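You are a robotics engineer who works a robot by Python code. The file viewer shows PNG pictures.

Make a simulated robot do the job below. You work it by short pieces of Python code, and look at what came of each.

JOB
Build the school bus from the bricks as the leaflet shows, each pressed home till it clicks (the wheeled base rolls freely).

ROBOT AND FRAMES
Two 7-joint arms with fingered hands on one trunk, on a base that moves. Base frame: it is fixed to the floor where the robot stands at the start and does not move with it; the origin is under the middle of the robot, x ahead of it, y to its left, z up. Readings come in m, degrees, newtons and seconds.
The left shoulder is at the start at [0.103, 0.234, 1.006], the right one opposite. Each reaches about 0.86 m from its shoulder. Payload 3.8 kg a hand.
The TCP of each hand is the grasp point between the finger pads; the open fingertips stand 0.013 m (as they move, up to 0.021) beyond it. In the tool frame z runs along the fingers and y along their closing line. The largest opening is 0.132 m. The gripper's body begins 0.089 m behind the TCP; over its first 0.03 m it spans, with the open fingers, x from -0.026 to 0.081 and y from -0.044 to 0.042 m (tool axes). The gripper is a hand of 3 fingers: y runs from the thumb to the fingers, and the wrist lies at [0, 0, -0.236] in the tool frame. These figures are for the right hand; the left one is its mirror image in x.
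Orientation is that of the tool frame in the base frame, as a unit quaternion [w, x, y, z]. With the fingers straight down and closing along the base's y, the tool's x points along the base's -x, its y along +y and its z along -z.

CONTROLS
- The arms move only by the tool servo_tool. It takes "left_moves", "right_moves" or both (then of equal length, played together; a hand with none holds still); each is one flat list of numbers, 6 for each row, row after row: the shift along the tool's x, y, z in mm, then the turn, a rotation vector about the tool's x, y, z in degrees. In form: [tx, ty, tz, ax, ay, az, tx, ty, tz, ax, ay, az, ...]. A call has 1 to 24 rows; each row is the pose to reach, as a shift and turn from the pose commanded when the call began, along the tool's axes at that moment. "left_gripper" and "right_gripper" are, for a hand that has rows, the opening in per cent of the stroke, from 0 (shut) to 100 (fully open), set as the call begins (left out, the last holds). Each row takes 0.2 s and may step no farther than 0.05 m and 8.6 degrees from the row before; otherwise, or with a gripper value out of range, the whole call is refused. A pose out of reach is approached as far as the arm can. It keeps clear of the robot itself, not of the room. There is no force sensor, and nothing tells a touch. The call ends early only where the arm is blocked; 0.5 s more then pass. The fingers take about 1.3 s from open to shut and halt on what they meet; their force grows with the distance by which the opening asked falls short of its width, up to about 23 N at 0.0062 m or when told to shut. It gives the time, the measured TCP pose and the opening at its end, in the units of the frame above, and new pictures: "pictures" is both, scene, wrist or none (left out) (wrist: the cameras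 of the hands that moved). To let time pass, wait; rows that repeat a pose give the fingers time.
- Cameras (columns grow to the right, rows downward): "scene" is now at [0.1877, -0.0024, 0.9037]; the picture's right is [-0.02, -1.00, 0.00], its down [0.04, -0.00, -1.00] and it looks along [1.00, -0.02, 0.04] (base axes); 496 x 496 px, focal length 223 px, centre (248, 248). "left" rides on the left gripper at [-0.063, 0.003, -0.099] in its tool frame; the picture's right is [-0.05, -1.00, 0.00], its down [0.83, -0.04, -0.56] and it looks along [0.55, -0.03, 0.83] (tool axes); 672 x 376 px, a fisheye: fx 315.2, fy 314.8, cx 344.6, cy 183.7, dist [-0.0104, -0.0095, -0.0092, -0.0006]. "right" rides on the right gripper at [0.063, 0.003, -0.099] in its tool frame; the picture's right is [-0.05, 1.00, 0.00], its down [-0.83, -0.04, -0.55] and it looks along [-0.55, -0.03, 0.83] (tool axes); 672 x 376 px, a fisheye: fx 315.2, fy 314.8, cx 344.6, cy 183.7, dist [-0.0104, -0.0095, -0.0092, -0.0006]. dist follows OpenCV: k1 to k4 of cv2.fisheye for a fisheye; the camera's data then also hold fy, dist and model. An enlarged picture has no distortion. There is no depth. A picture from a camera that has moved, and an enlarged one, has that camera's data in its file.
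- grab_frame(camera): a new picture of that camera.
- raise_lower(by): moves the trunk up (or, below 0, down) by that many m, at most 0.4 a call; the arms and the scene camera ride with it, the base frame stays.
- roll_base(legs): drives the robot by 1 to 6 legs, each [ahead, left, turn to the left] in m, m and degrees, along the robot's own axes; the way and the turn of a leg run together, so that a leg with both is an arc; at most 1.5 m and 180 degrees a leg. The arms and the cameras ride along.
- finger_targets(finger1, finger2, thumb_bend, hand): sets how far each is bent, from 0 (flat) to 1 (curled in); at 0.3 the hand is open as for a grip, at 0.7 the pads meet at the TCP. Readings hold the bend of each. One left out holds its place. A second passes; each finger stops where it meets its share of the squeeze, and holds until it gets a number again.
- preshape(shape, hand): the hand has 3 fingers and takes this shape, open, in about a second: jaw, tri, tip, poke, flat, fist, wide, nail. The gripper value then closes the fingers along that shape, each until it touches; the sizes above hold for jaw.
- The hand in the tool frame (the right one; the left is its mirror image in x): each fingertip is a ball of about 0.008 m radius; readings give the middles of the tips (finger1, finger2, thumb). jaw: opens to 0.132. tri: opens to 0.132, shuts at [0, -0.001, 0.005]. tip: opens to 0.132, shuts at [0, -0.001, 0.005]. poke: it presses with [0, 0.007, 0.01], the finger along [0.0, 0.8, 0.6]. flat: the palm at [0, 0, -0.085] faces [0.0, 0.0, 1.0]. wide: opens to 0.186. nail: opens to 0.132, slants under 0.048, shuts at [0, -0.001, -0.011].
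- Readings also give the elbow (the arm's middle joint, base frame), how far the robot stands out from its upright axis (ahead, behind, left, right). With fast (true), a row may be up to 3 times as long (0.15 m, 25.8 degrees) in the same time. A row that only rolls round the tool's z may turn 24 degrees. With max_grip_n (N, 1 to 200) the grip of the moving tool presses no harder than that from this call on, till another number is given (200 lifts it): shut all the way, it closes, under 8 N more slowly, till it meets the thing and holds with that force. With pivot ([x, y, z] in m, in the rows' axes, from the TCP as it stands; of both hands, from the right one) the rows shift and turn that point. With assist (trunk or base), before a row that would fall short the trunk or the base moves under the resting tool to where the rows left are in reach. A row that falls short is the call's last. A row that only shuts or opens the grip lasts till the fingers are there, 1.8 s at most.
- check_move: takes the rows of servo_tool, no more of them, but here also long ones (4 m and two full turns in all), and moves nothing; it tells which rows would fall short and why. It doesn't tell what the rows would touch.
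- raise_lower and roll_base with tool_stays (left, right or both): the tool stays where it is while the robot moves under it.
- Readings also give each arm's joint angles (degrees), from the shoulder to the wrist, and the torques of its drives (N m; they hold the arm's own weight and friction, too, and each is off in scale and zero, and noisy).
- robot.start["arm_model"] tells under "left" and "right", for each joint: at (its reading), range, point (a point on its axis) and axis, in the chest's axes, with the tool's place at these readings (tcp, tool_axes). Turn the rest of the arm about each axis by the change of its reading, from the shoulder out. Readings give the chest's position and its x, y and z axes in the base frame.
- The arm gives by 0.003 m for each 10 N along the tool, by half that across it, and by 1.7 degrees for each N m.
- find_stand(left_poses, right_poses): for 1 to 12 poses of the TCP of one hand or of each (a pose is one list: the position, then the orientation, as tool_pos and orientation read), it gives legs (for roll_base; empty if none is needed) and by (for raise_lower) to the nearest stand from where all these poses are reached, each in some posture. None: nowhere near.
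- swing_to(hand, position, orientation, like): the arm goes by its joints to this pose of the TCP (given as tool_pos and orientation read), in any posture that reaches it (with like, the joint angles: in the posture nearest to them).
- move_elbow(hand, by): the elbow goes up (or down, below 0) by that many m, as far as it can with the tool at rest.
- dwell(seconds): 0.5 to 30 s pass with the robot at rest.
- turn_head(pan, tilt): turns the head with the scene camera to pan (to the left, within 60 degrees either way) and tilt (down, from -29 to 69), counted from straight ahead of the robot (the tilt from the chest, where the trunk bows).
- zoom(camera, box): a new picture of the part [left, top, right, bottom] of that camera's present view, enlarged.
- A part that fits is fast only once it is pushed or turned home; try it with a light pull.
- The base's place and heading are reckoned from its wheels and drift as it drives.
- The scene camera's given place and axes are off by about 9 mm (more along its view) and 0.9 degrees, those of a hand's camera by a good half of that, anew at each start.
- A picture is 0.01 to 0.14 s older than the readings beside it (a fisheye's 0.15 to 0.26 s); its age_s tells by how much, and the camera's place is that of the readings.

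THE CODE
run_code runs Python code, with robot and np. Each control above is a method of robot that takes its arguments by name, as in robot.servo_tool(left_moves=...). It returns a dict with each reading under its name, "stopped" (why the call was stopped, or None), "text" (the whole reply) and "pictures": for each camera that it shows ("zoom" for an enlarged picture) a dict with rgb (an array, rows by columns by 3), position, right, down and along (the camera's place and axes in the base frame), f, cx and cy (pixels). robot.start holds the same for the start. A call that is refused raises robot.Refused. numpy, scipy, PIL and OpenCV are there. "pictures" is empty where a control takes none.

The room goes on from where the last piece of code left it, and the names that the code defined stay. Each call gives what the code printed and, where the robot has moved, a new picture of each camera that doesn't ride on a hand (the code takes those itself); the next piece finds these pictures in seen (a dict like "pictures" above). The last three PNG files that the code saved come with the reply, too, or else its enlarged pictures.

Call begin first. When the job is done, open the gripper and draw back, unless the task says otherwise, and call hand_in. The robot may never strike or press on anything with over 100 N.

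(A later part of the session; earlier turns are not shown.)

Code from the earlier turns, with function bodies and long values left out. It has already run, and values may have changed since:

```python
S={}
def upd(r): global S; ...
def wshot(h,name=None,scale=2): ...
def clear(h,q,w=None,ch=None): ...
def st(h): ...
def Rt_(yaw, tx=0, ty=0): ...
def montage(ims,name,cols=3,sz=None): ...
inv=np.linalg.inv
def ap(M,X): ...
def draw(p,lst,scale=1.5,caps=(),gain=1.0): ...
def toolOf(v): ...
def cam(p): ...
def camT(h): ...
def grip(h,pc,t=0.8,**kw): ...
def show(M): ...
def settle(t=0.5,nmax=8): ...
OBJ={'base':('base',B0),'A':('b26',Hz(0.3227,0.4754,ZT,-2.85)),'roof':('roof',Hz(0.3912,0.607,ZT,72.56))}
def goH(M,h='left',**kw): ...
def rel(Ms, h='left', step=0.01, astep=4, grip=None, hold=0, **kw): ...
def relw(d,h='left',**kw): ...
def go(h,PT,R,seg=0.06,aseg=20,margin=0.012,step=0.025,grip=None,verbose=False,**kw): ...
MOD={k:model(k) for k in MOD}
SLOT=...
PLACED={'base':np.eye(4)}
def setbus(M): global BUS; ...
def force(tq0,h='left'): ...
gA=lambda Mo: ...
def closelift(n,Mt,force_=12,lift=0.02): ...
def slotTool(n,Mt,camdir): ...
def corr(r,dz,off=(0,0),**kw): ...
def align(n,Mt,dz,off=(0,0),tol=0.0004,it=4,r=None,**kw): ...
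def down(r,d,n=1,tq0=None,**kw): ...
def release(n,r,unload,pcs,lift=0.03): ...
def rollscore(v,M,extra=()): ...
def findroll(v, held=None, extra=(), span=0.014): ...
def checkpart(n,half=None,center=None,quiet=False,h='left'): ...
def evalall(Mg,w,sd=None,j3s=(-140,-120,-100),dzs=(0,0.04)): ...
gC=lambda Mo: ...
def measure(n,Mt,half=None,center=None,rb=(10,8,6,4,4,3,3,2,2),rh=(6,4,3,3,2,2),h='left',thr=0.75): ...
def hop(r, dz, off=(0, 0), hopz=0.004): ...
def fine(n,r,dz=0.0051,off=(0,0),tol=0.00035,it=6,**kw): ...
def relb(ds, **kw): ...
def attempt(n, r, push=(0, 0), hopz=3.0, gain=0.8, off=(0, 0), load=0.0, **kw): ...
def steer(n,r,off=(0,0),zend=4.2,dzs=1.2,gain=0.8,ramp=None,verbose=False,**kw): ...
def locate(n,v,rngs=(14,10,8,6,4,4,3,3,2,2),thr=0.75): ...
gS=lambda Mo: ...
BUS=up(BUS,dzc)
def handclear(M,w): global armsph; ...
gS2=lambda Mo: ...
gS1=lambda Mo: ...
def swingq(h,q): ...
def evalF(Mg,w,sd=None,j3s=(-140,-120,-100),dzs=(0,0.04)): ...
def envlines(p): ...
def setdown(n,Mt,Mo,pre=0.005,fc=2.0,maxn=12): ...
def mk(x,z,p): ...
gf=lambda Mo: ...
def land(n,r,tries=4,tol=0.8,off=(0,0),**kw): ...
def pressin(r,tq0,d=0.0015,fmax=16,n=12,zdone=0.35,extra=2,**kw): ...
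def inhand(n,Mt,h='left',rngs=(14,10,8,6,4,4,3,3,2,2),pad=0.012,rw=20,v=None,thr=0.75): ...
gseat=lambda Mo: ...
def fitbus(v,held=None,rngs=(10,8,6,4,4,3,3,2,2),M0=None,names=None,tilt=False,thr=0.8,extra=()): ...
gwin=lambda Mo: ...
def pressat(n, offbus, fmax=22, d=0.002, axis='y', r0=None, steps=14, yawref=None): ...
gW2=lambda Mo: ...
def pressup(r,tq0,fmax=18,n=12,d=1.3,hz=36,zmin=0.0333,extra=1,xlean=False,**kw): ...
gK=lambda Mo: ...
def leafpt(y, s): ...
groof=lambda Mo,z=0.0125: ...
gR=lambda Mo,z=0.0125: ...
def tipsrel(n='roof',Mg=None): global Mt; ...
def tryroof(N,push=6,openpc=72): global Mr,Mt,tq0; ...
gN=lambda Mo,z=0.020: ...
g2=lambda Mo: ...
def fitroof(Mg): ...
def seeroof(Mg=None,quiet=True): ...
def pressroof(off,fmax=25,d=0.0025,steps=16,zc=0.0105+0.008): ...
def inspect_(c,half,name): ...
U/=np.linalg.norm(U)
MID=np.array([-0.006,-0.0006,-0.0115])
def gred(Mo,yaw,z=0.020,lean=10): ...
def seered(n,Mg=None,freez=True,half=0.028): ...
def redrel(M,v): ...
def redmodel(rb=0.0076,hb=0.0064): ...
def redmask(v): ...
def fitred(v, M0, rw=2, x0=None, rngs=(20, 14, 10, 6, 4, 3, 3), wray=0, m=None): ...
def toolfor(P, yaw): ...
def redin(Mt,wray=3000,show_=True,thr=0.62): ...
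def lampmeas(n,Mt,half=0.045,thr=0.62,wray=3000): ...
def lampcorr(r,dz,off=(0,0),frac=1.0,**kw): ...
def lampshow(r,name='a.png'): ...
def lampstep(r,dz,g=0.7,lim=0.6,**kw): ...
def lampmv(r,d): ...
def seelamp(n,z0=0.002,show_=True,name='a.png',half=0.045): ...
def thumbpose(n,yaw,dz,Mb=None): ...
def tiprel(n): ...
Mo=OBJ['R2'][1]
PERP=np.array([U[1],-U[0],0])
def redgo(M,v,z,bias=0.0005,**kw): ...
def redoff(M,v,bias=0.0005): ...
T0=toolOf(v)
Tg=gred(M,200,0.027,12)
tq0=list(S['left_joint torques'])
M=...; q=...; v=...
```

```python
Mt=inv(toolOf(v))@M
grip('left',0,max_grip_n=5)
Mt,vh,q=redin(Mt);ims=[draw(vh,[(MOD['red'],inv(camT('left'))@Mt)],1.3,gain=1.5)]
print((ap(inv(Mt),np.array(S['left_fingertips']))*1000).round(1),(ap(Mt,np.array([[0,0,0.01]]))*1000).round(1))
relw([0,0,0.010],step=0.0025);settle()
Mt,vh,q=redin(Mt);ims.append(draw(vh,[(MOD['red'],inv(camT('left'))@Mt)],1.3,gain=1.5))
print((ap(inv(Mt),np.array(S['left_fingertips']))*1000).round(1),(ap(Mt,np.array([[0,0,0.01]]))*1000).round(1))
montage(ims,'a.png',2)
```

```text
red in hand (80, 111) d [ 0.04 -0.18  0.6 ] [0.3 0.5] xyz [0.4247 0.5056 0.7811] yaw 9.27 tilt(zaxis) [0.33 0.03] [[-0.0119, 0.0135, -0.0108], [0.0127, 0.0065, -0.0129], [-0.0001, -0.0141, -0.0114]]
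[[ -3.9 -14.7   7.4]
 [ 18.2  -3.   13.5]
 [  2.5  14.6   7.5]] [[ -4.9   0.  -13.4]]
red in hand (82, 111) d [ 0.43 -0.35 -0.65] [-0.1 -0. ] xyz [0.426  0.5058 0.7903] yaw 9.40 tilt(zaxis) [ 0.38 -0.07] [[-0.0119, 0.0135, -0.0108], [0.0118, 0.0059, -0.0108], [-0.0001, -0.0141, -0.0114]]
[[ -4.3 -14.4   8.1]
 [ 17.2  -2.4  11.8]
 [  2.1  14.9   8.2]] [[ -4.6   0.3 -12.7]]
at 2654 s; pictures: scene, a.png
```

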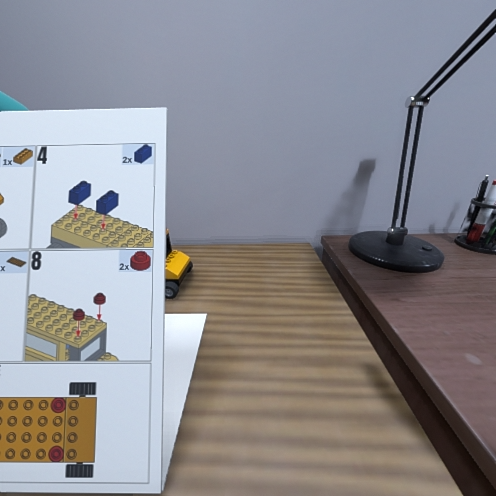

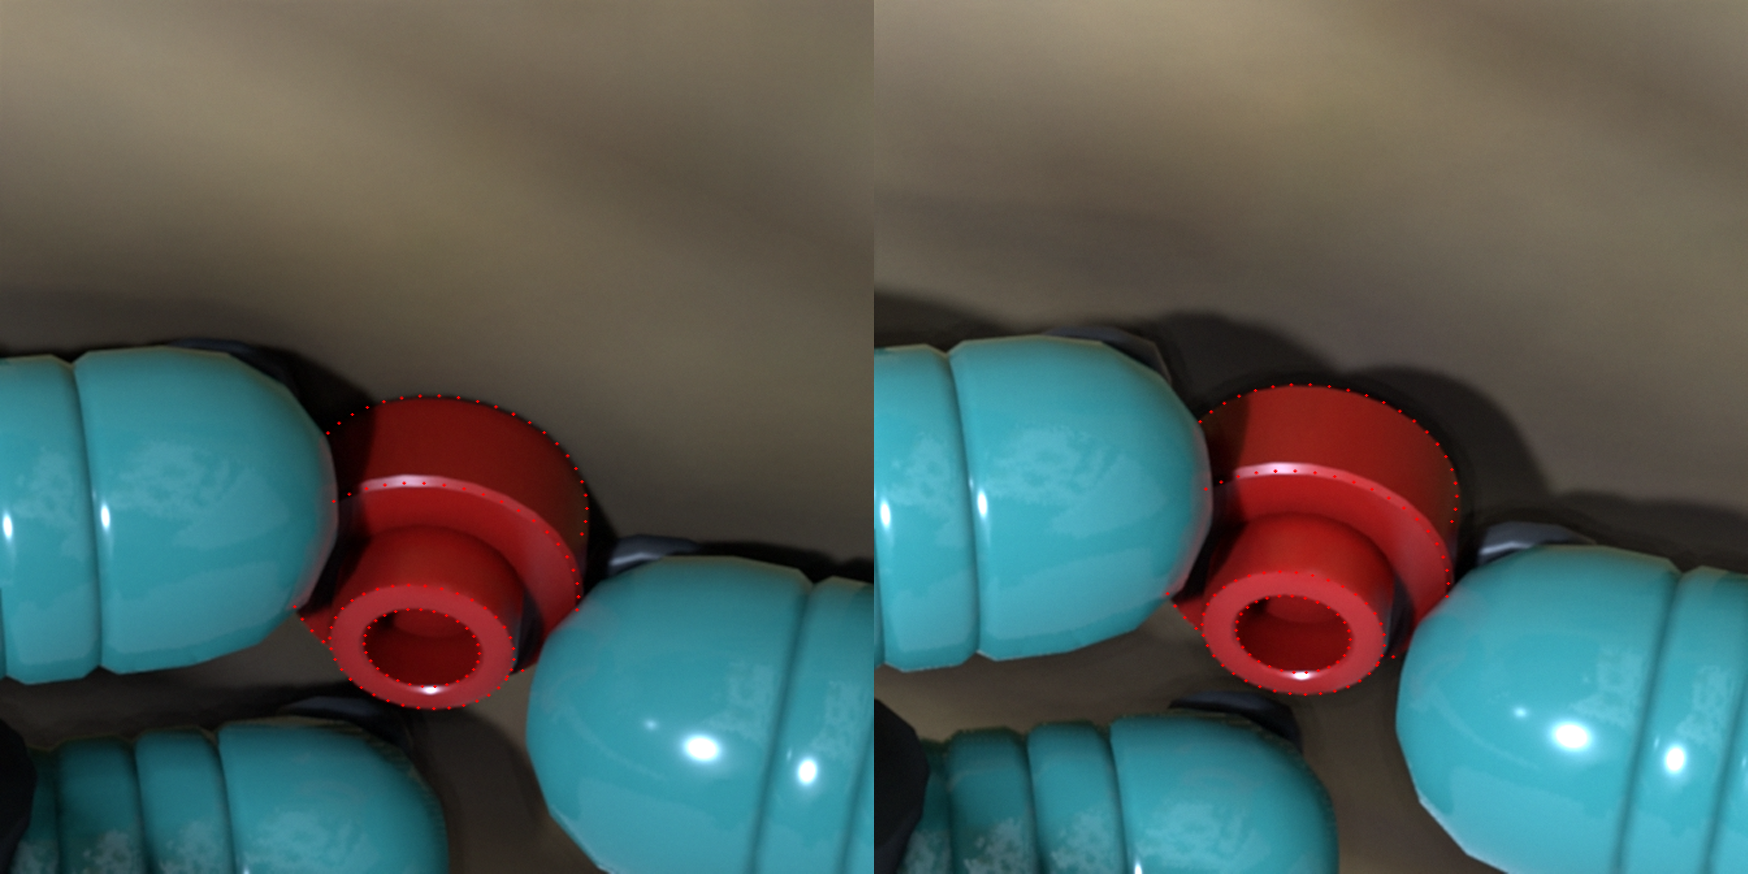

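```python
print(goH(toolfor([0.36,0.505,0.800],-140),step=0.006,astep=2));settle();st('left')
Mt2,vh,q=redin(Mt);print((ap(Mt2,np.array([[0,0,0.01]]))*1000).round(1));ims=[draw(vh,[(MOD['red'],inv(camT('left'))@Mt2)],1.3,gain=1.5)]
d=np.linalg.norm((inv(Mt)@Mt2)[:3,3]);Mt=Mt2
if d<0.0015 and q[0]>60:
    print(goH(toolfor([0.32,0.495,0.86],-117),step=0.006,astep=2))
    print(goH(toolfor([0.305,0.475,0.90],-117),step=0.006,astep=2));settle();st('left')
    Mt,vh,q=redin(Mt);print((ap(Mt,np.array([[0,0,0.01]]))*1000).round(1));ims.append(draw(vh,[(MOD['red'],inv(camT('left'))@Mt)],1.3,gain=1.5))
montage(ims,'a.png',2)
```

```text
True
left T [0.3665 0.5083 0.8002] z [ 0.212  0.044 -0.976] yaw -140.6 elb [0.119 0.631 1.212] w 0.0056 q [95.4, 89.1, -112.4, 95.9, 86.8, -45.0, 1.2] ('leaf', 0.035)
red in hand (79, 112) d [ 0.33  0.04 -0.37] [0.1 0.4] xyz [0.3608 0.5047 0.8014] yaw 29.26 tilt(zaxis) [0.33 0.23] [[-0.0119, 0.0135, -0.0108], [0.0118, 0.0059, -0.0108], [-0.0001, -0.0141, -0.0114]]
[[ -4.3   0.3 -12.3]]
True
True
left T [0.3092 0.4781 0.9021] z [ 0.179  0.129 -0.975] yaw -117.3 elb [0.088 0.656 1.251] w 0.0054 q [106.4, 97.3, -107.4, 114.0, 84.0, -66.6, 34.2] ('left', 0.057)
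red in hand (69, 111) d [ 0.23  0.91 -0.91] [-4.8  0.3] xyz [0.3052 0.473  0.9023] yaw 52.54 tilt(zaxis) [-3.61  3.23] [[-0.0115, 0.0119, -0.0113], [0.0118, 0.0059, -0.0108], [0.0007, -0.0133, -0.0107]]
[[ -4.   -1.  -11.4]]
at 2665 s; pictures: scene, a.png
```

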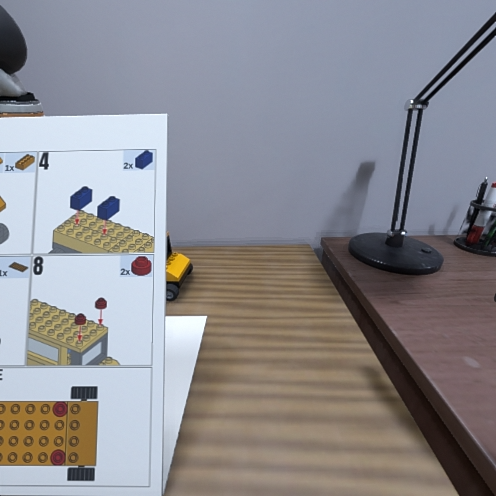

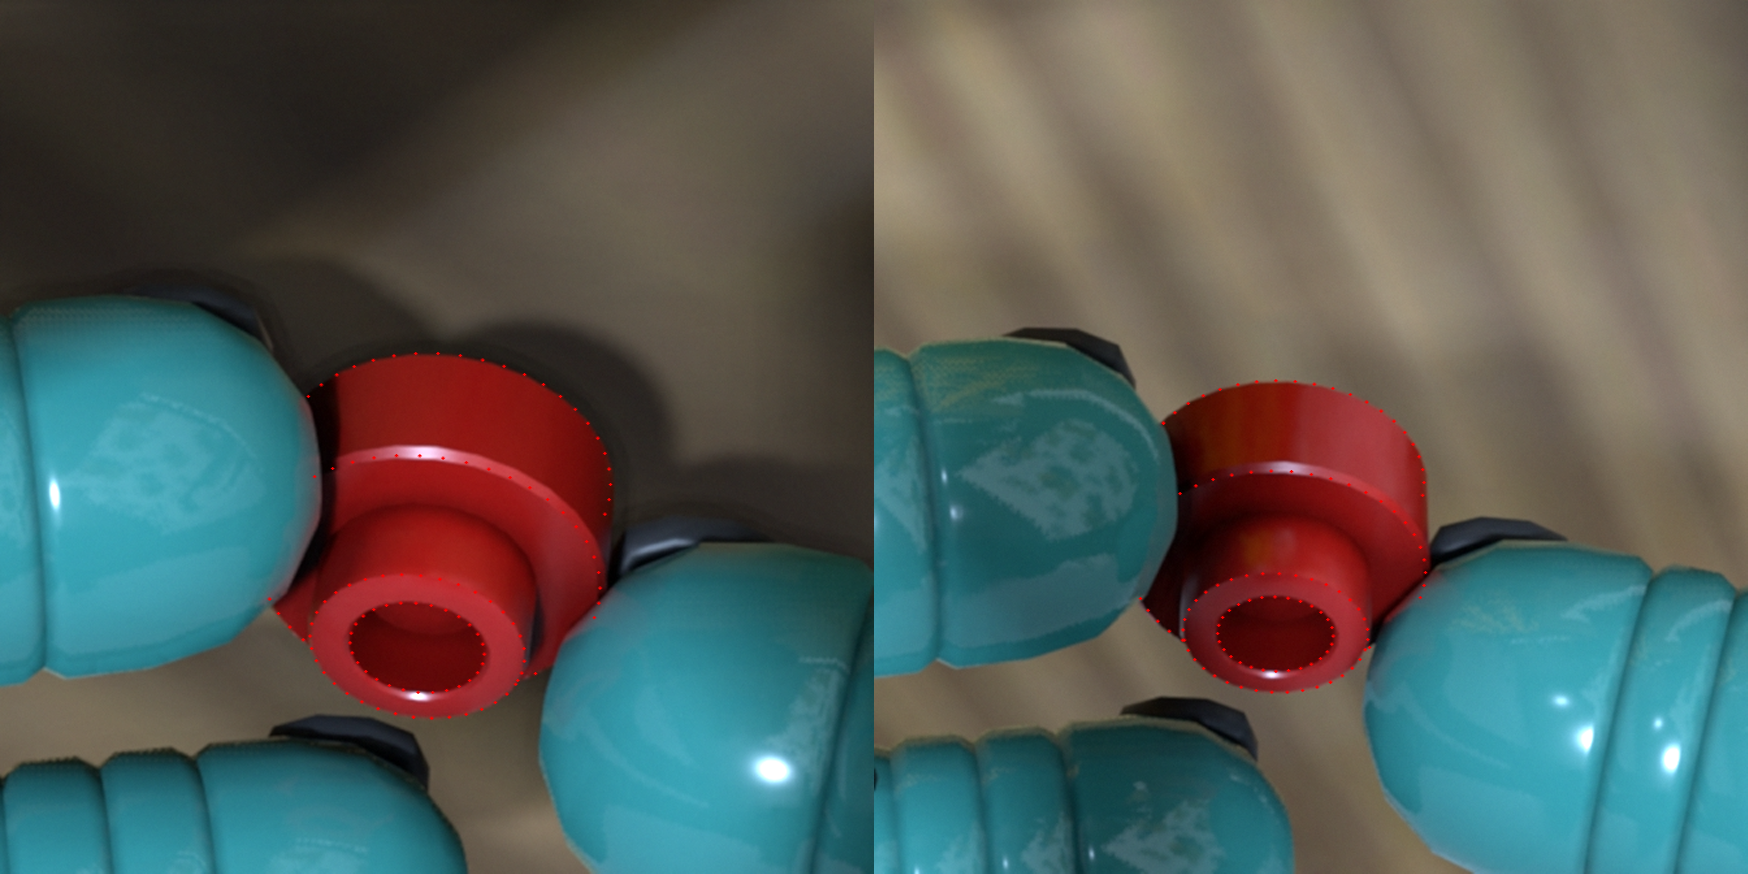

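```python
PS=ap(BUS,SLOT['R2'][None,:3,3])[0];print(PS)
print(goH(toolfor([PS[0]+0.012,PS[1]+0.06,0.896],-117),step=0.007,astep=2))
print(goH(toolfor([PS[0],PS[1],0.891],-117),step=0.006,astep=2));settle();st('left')
r=lampmeas('R2',Mt,wray=1000);lampshow(r)
print((ap(inv(r['Mt']),np.array(S['left_fingertips']))*1000).round(1),(ap(r['Mt'],np.array([[0,0,0.01]]))*1000).round(1))
```

```text
[0.2804 0.3289 0.8757]
True
True
left T [0.2851 0.3357 0.8918] z [ 0.119  0.187 -0.975] yaw -117.7 elb [0.171 0.546 1.247] w 0.0045 q [110.1, 73.3, -106.3, 111.2, 88.6, -73.3, 52.8] ('leaf', 0.049)
R2 err mm [-2.42  1.15 15.69] tilt [-0.8 -0.9] slip [ 0.09 -0.54 -0.52] (76, 114) | bus [0.3073 0.3663 0.8125] -95.17 (431, 669) w 0.0045
[[ -5.  -14.1   8. ]
 [ 16.4  -3.8  13.6]
 [  1.7  13.7  10.4]] [[ -4.1  -0.7 -10.8]]
at 2674 s; pictures: scene, a.png
```

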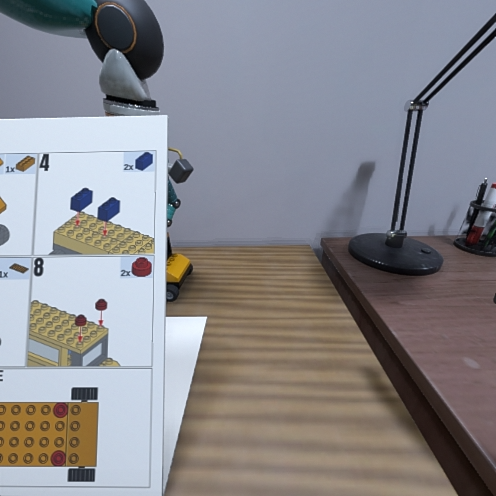

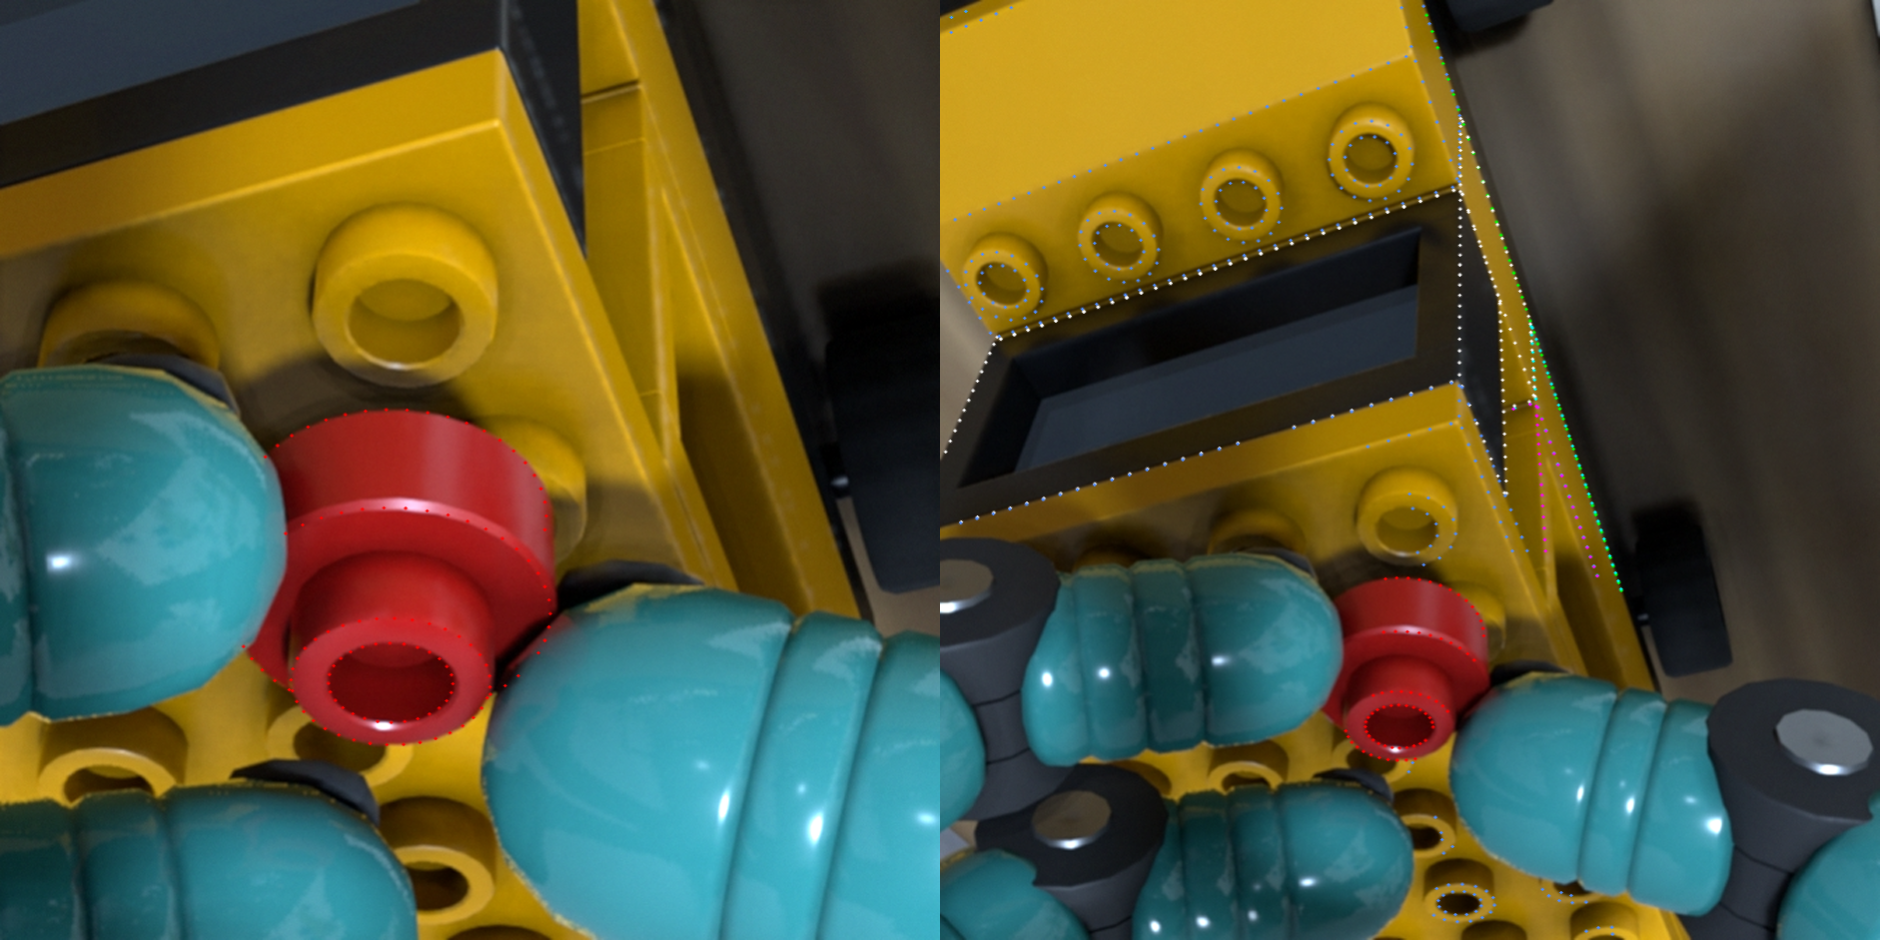

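```python
D=lampcorr(r,0.0085,frac=0.7,step=0.002,astep=1.0)
r=lampmeas('R2',r['Mt'],wray=1000)
D=lampcorr(r,0.0055,frac=0.5,off=tuple(r['e'][:2]*0.2),step=0.001,astep=1.0)
tq0=list(S['left_joint torques'])
r=lampmeas('R2',r['Mt'],wray=1000);lampshow(r)
```

```text
R2 err mm [ 0.66 -0.68  7.38] tilt [-0.4 -0.2] slip [ 0.15  0.06 -0.21] (73, 115) | bus [0.3076 0.3661 0.8125] -95.32 (418, 640) w 0.0045
R2 err mm [0.69 1.56 4.77] tilt [1.4 2.9] slip [-0.01 -0.3   0.08] (76, 115) | bus [0.3071 0.3665 0.8126] -95.26 (455, 662) w 0.0046
at 2678 s; pictures: scene, a.png
```

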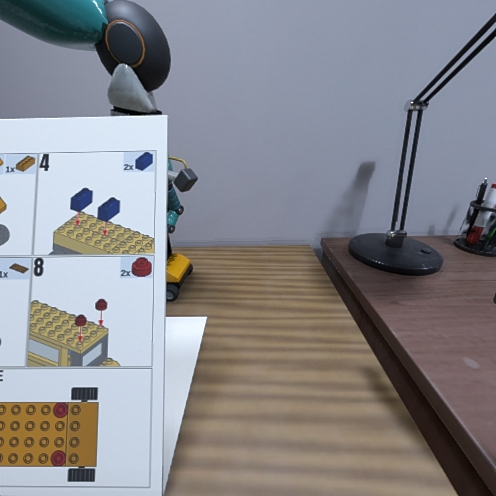

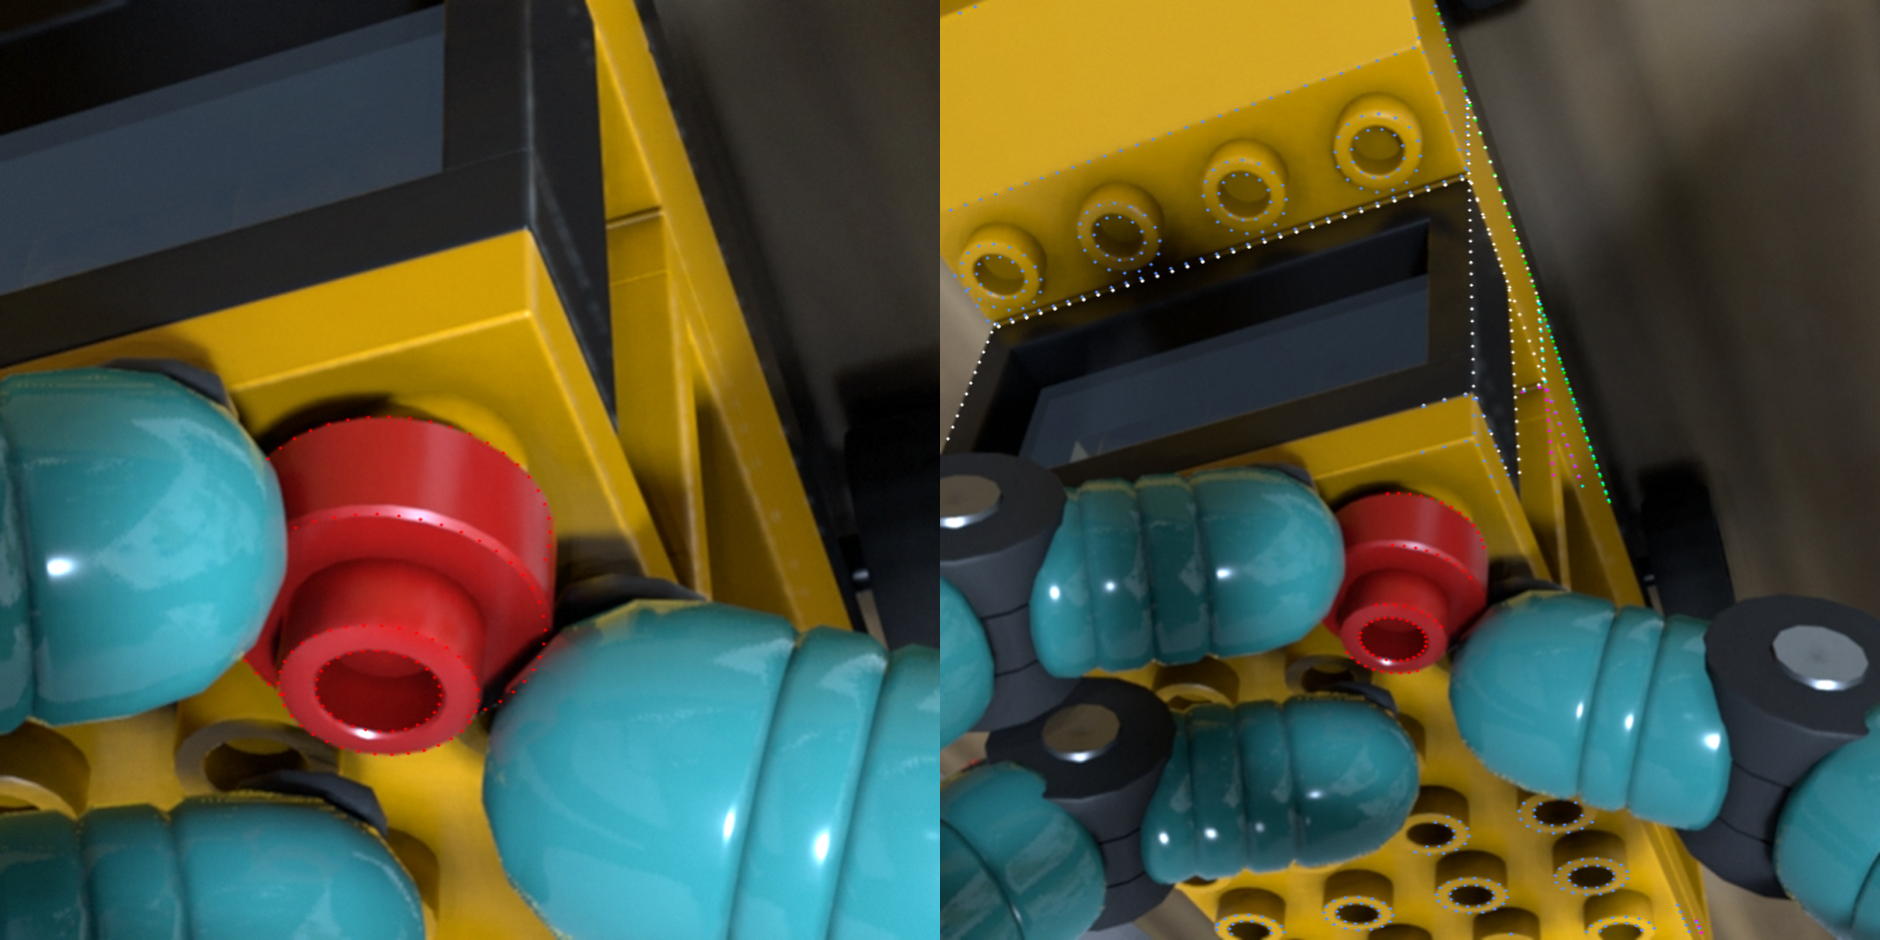

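```python
relb([[0,0,0.8],[-0.2,-1.1,0.8]],step=0.001);settle()
r=lampmeas('R2',r['Mt'],wray=1000);print(force(tq0))
for w in(0,):
    M2,x,q_=fitred(r['vh'],r['Mh'],rngs=(4,3,3,2),wray=w,rw=0.5);print(w,x[:3]*1000,np.degrees(x[3:]),q_)
print((inv(r['Mb'])@cam(r['v']))[:3,3]-r['Lb'][:3,3])
lampshow(r)
```

```text
R2 err mm [-1.34 -0.26  5.77] tilt [1.8 3.4] slip [-0.01  0.09 -0.01] (75, 115) | bus [0.3078 0.3667 0.8125] -95.22 (442, 652) w 0.0046
0.4
0 [ 0.0951 -0.0518 -0.1017] [-0.5794  0.1194] (76, 115)
[ 0.0788 -0.0314  0.0803]
at 2680 s; pictures: scene, a.png
```

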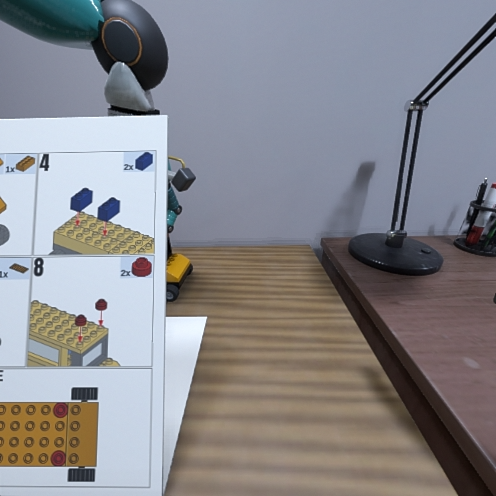

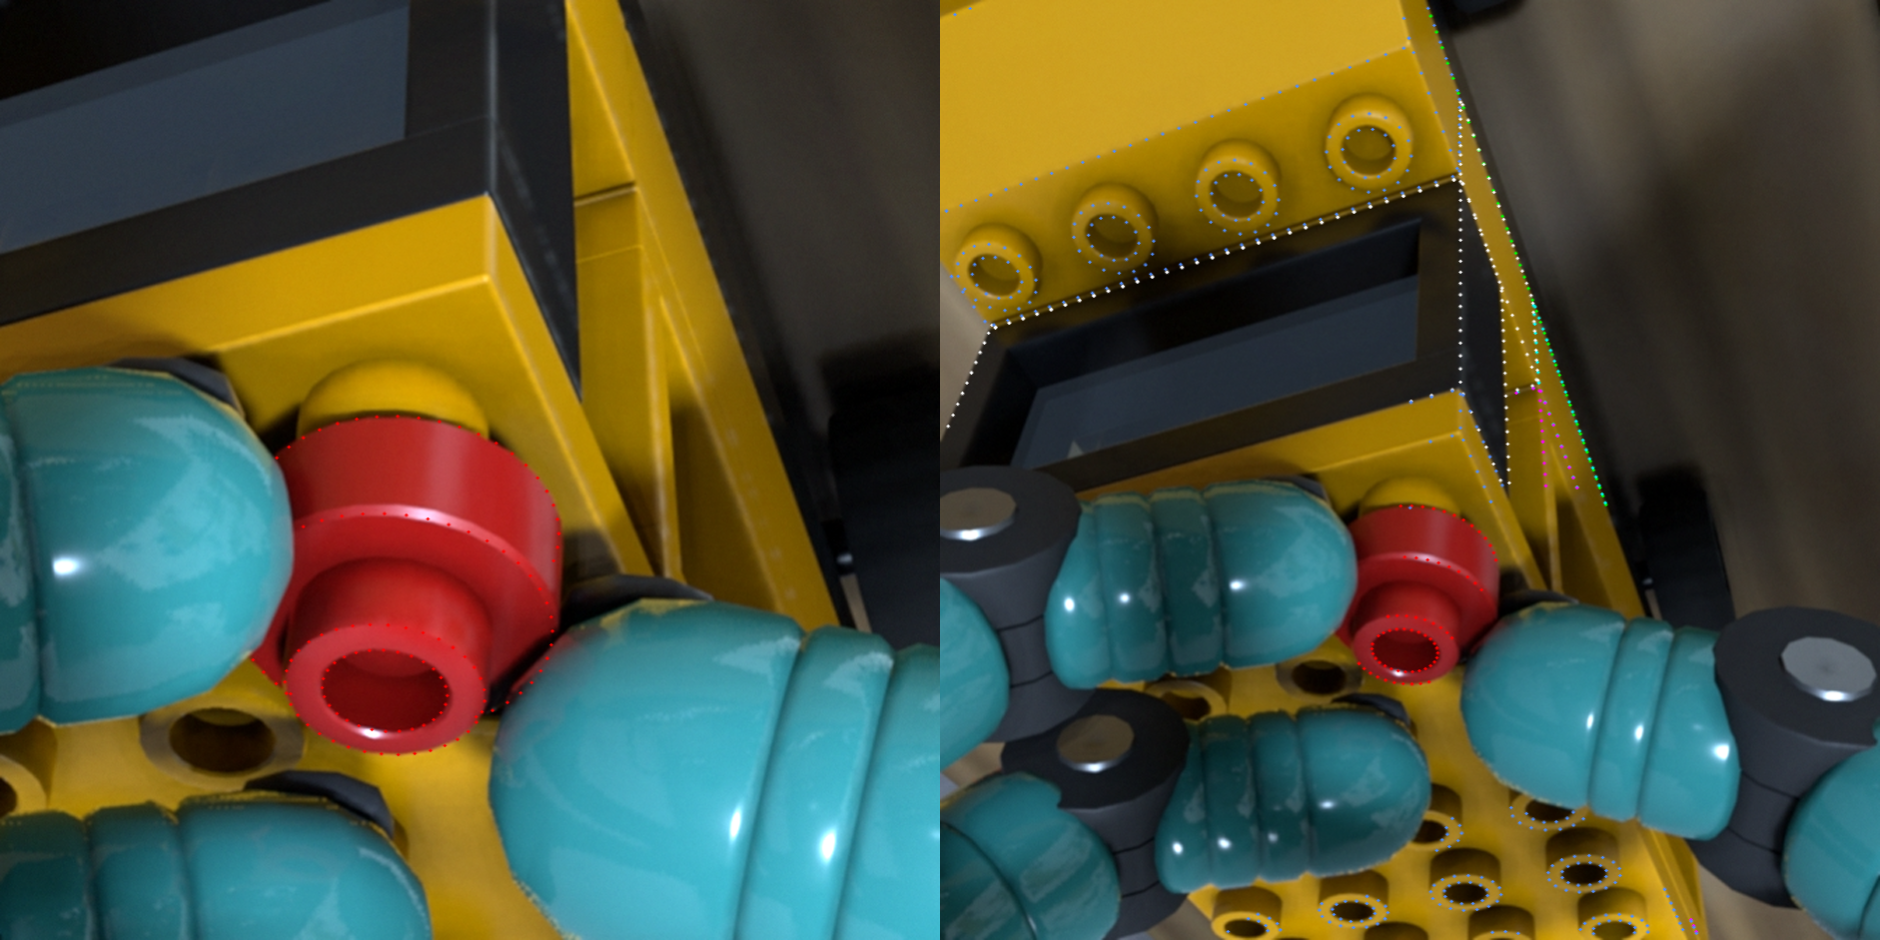

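```python
D=lampcorr(r,0.0056,frac=0.9,off=tuple(r['e'][:2]*0.5),step=0.001,astep=1.0)
r=lampmeas('R2',r['Mt'],wray=1000)
for i in range(6):
    e=r['e']*1000
    if np.hypot(*e[:2])<0.55 and e[2]<5.6: break
    c=-e[:2]*0.45
    r=lampmv(r,[c[0],c[1],np.clip((5.2-e[2])*0.6,-0.6,0.6)])
lampshow(r)
```

```text
R2 err mm [0.33 0.72 6.71] tilt [0.2 0.5] slip [ 0.06 -0.07 -0.08] (77, 116) | bus [0.307  0.3658 0.8122] -95.31 (452, 671) w 0.0046
R2 err mm [ 0.64 -0.57  5.83] tilt [-0.   0.2] slip [-0.22  0.13  0.15] (79, 115) | bus [0.3068 0.3657 0.8129] -95.34 (439, 670) w 0.0046
   F 0.6 tcp [-5.14  2.4   6.26] [ 0.0123 -0.0106  0.0059 -0.0108 -0.0148 -0.0114]
R2 err mm [-0.42 -0.43  4.91] tilt [0.1 0.4] slip [ 0.06  0.03 -0.05] (77, 115) | bus [0.3071 0.3658 0.8123] -95.27 (453, 685) w 0.0046
   F 1.1 tcp [-6.13  2.54  5.39] [ 0.0123 -0.0106  0.0059 -0.0108 -0.0148 -0.0114]
R2 err mm [ 0.66 -0.36  6.03] tilt [0.1 0.2] slip [ 0.   -0.02  0.01] (73, 114) | bus [0.3076 0.3655 0.8119] -95.36 (451, 685) w 0.0046
   F 0.5 tcp [-5.07  2.58  6.49] [ 0.0123 -0.0106  0.0059 -0.0108 -0.0148 -0.0114]
R2 err mm [0.64 0.22 4.51] tilt [-0.3  0. ] slip [-0.03 -0.06  0.  ] (77, 115) | bus [0.3083 0.3655 0.812 ] -95.24 (481, 718) w 0.0046
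   F 0.6 tcp [-5.14  3.13  4.98] [ 0.0123 -0.0106  0.0059 -0.0108 -0.0148 -0.0114]
R2 err mm [0.59 0.23 4.57] tilt [-0.   0.1] slip [0.01 0.04 0.02] (76, 116) | bus [0.3082 0.3655 0.812 ] -95.24 (480, 716) w 0.0046
   F 0.2 tcp [-5.17  3.17  5.02] [ 0.0123 -0.0106  0.0059 -0.0108 -0.0148 -0.0114]
R2 err mm [-0.39 -0.84  4.53] tilt [0.  0.4] slip [ 0.02  0.04 -0.02] (74, 116) | bus [0.3068 0.3663 0.8125] -95.32 (446, 688) w 0.0046
   F 0.5 tcp [-6.11  2.13  4.99] [ 0.0123 -0.0106  0.0059 -0.0108 -0.0148 -0.0114]
at 2691 s; pictures: scene, a.png
```

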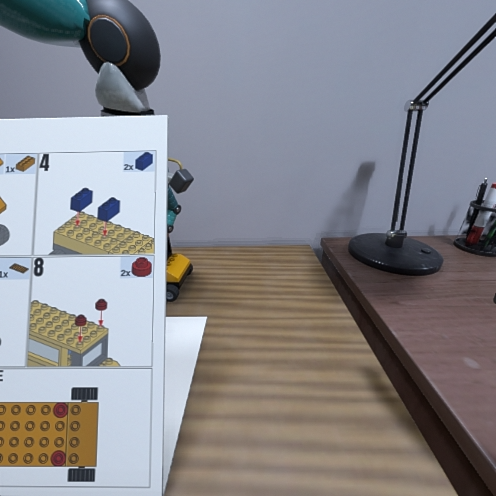

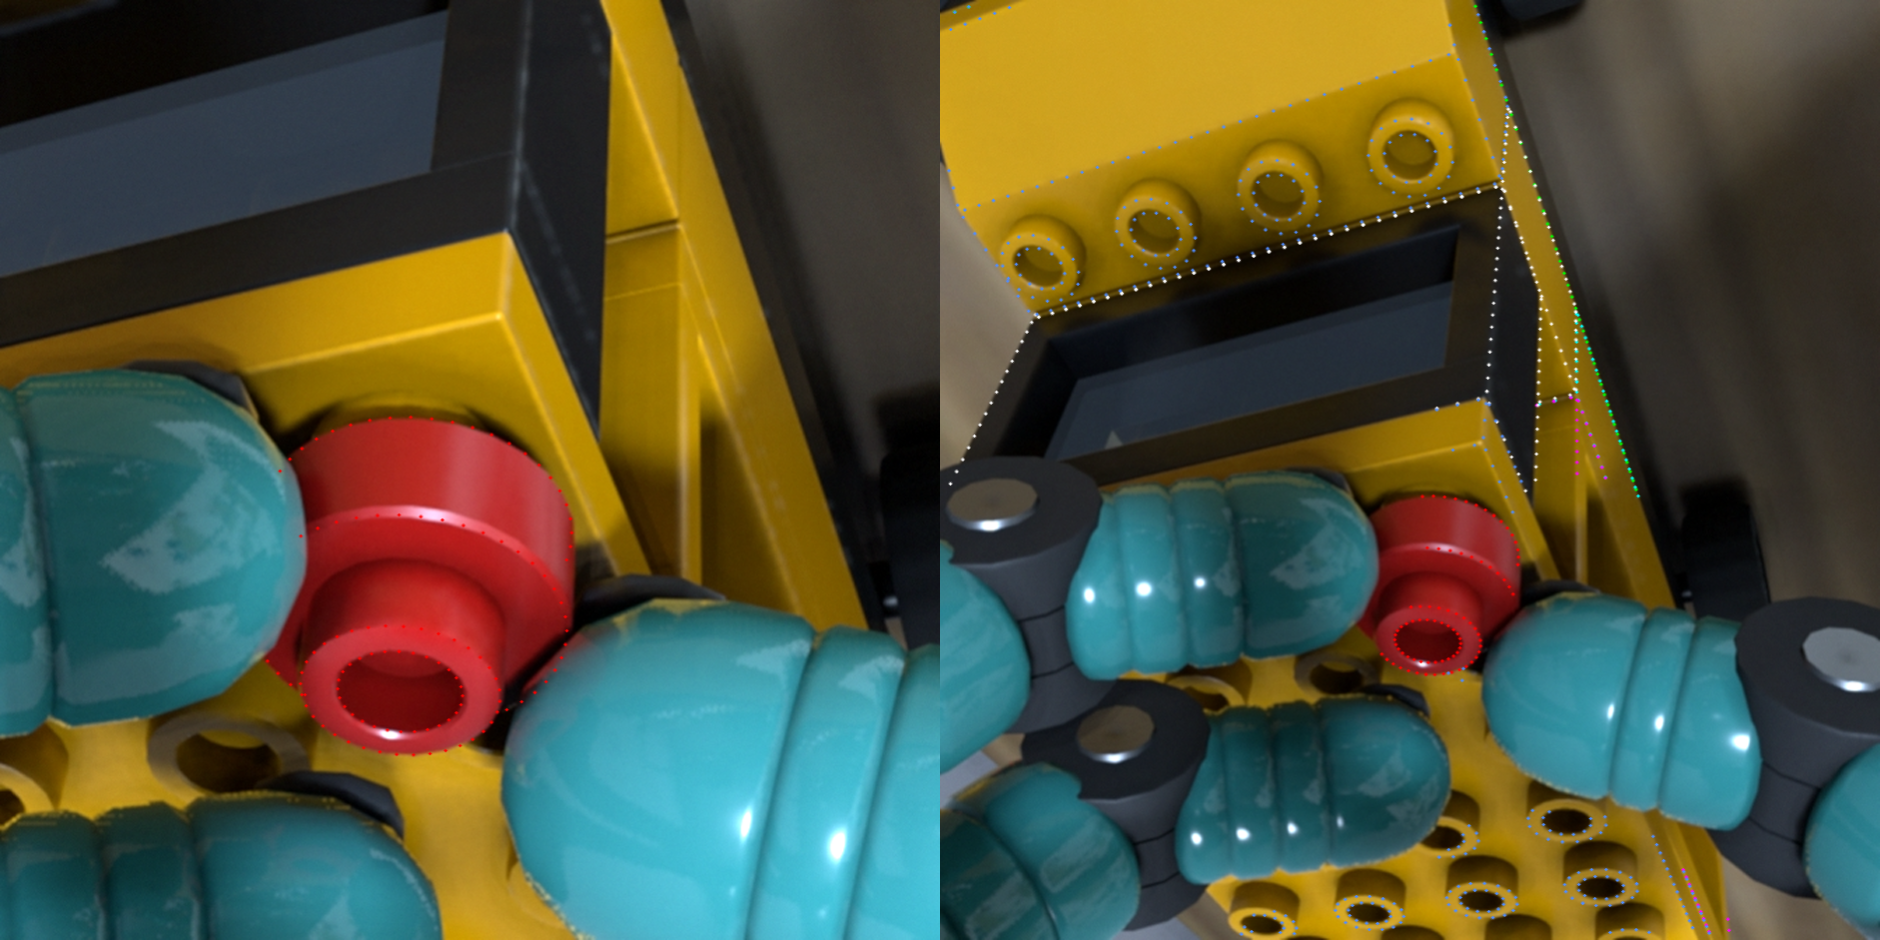

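```python
r=lampmv(r,[0.2,0.45,-1.3])
lampshow(r)
```

```text
R2 err mm [0.14 0.06 3.14] tilt [ 0.3 -0. ] slip [ 0.06 -0.08 -0.12] (79, 117) | bus [0.3074 0.3667 0.812 ] -95.25 (494, 735) w 0.0046
   F 2.0 tcp [-5.57  2.93  3.73] [ 0.0123 -0.0106  0.0059 -0.0108 -0.0148 -0.0114]
at 2692 s; pictures: scene, a.png
```

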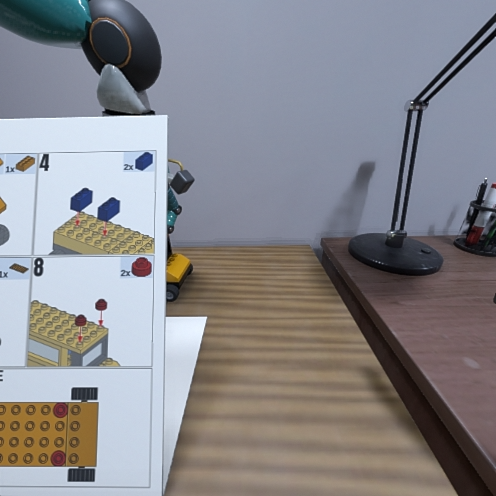

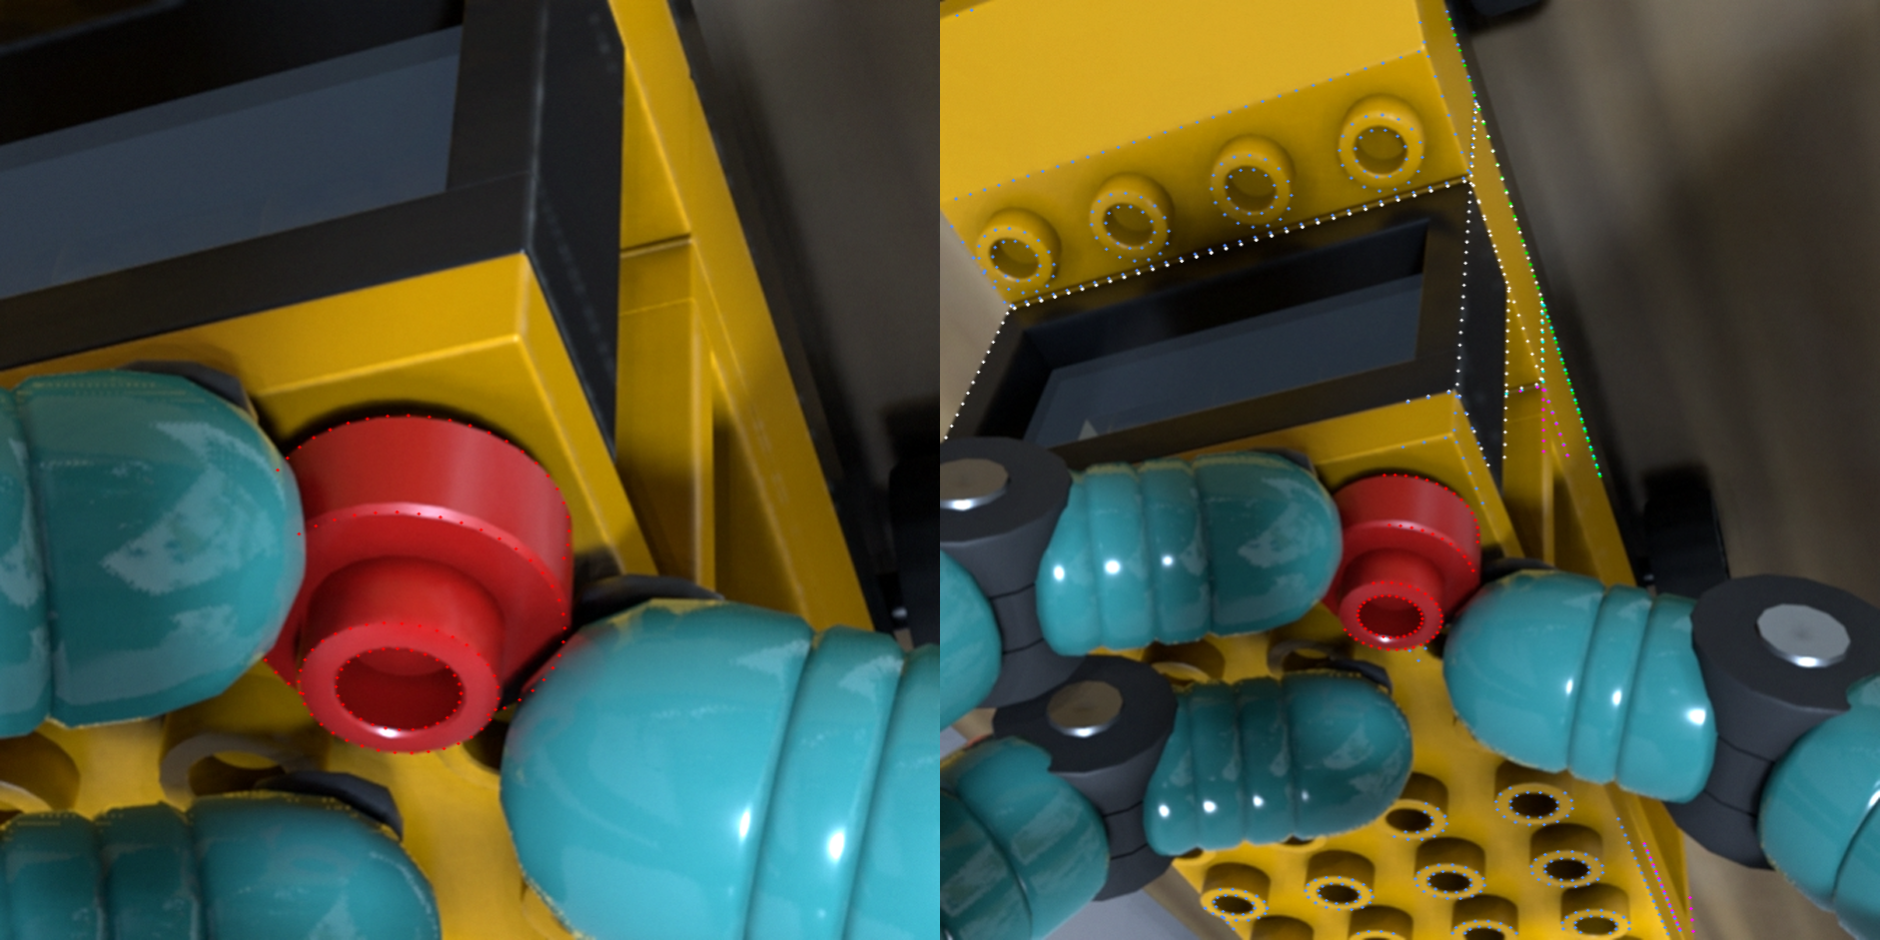

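```python
tot=0
for i in range(4):
    r=lampmv(r,[0,0,-1.0]);tot+=1
    if r['e'][2]<0.0008 or force(tq0)>4.5 or np.degrees(np.hypot(*r['Lb'][:2,2]))>5: break
lampshow(r)
```

```text
R2 err mm [0.19 0.04 3.18] tilt [ 0.6 -0.4] slip [0.   0.01 0.05] (80, 116) | bus [0.3074 0.3667 0.812 ] -95.32 (510, 741) w 0.0046
   F 1.7 tcp [-5.51  2.91  3.72] [ 0.0123 -0.0106  0.0059 -0.0108 -0.0148 -0.0114]
R2 err mm [0.23 0.05 2.81] tilt [ 1.8 -3.9] slip [ 0.04 -0.06  0.83] (75, 111) | bus [0.3072 0.3662 0.8126] -95.32 (457, 696) w 0.0043
   F 3.7 tcp [-5.48  2.85  2.51] [ 0.0126 -0.0102  0.0037 -0.0119 -0.0133 -0.0111]
R2 err mm [ 0.25 -0.08  2.73] tilt [ 2.3 -4. ] slip [ 0.01 -0.02  0.36] (73, 111) | bus [0.3075 0.3659 0.8126] -95.31 (463, 702) w 0.0043
   F 4.7 tcp [-5.46  2.73  2.07] [ 0.0126 -0.0102  0.0037 -0.0119 -0.0133 -0.0111]
at 2697 s; pictures: scene, a.png
```

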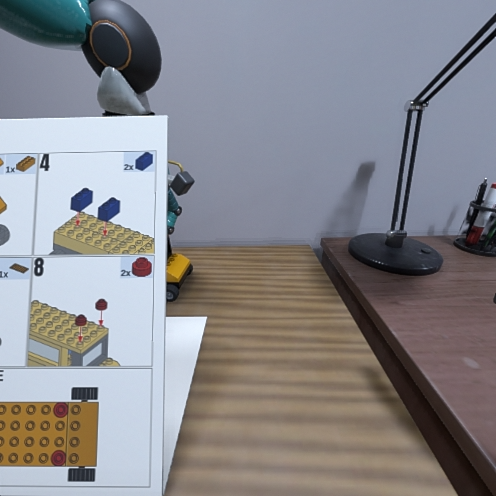

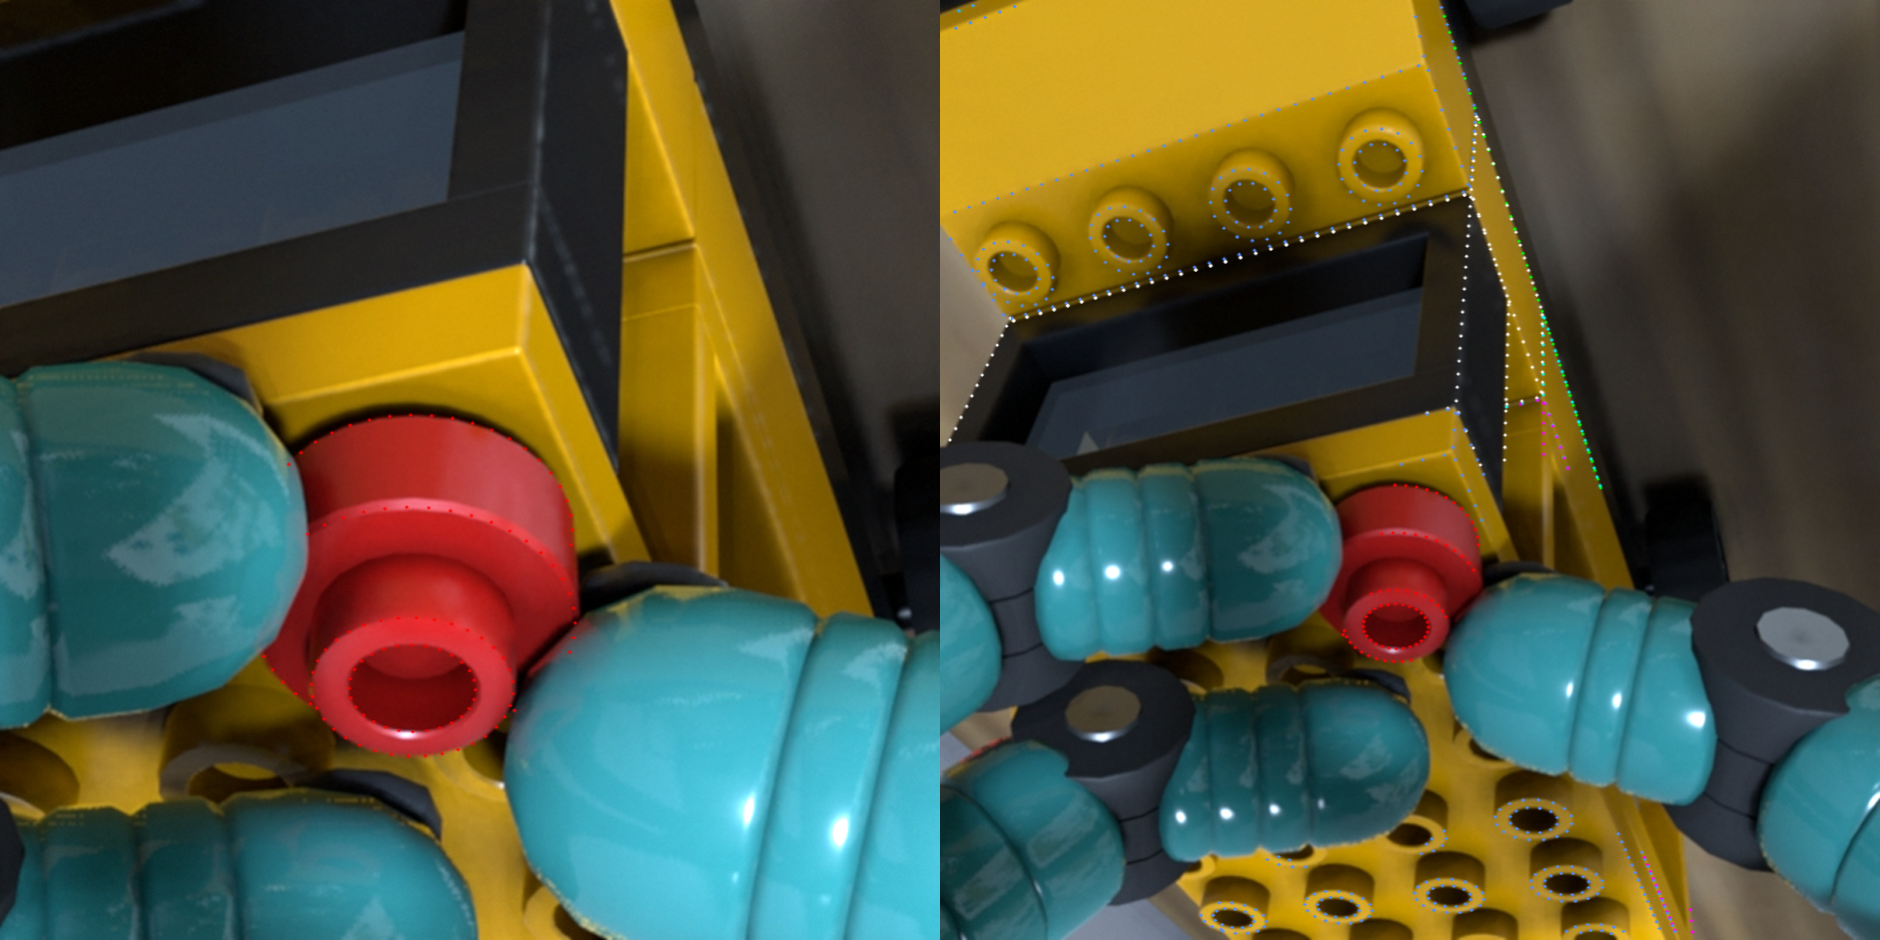

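```python
relw([0,0,0.0015],step=0.001);settle();print(force(tq0))
grip('left',10)
relw([0,0,0.012],step=0.002);relw([0,0,0.010],step=0.004);settle()
s=seelamp('R2')
```

```text
1.0
R2 height mm 2.67 lean [3.9 1.9] (60, 132) | bus [0.3073 0.3667 0.8116] -95.19 (490, 760)
at 2705 s; pictures: scene, a.png
```

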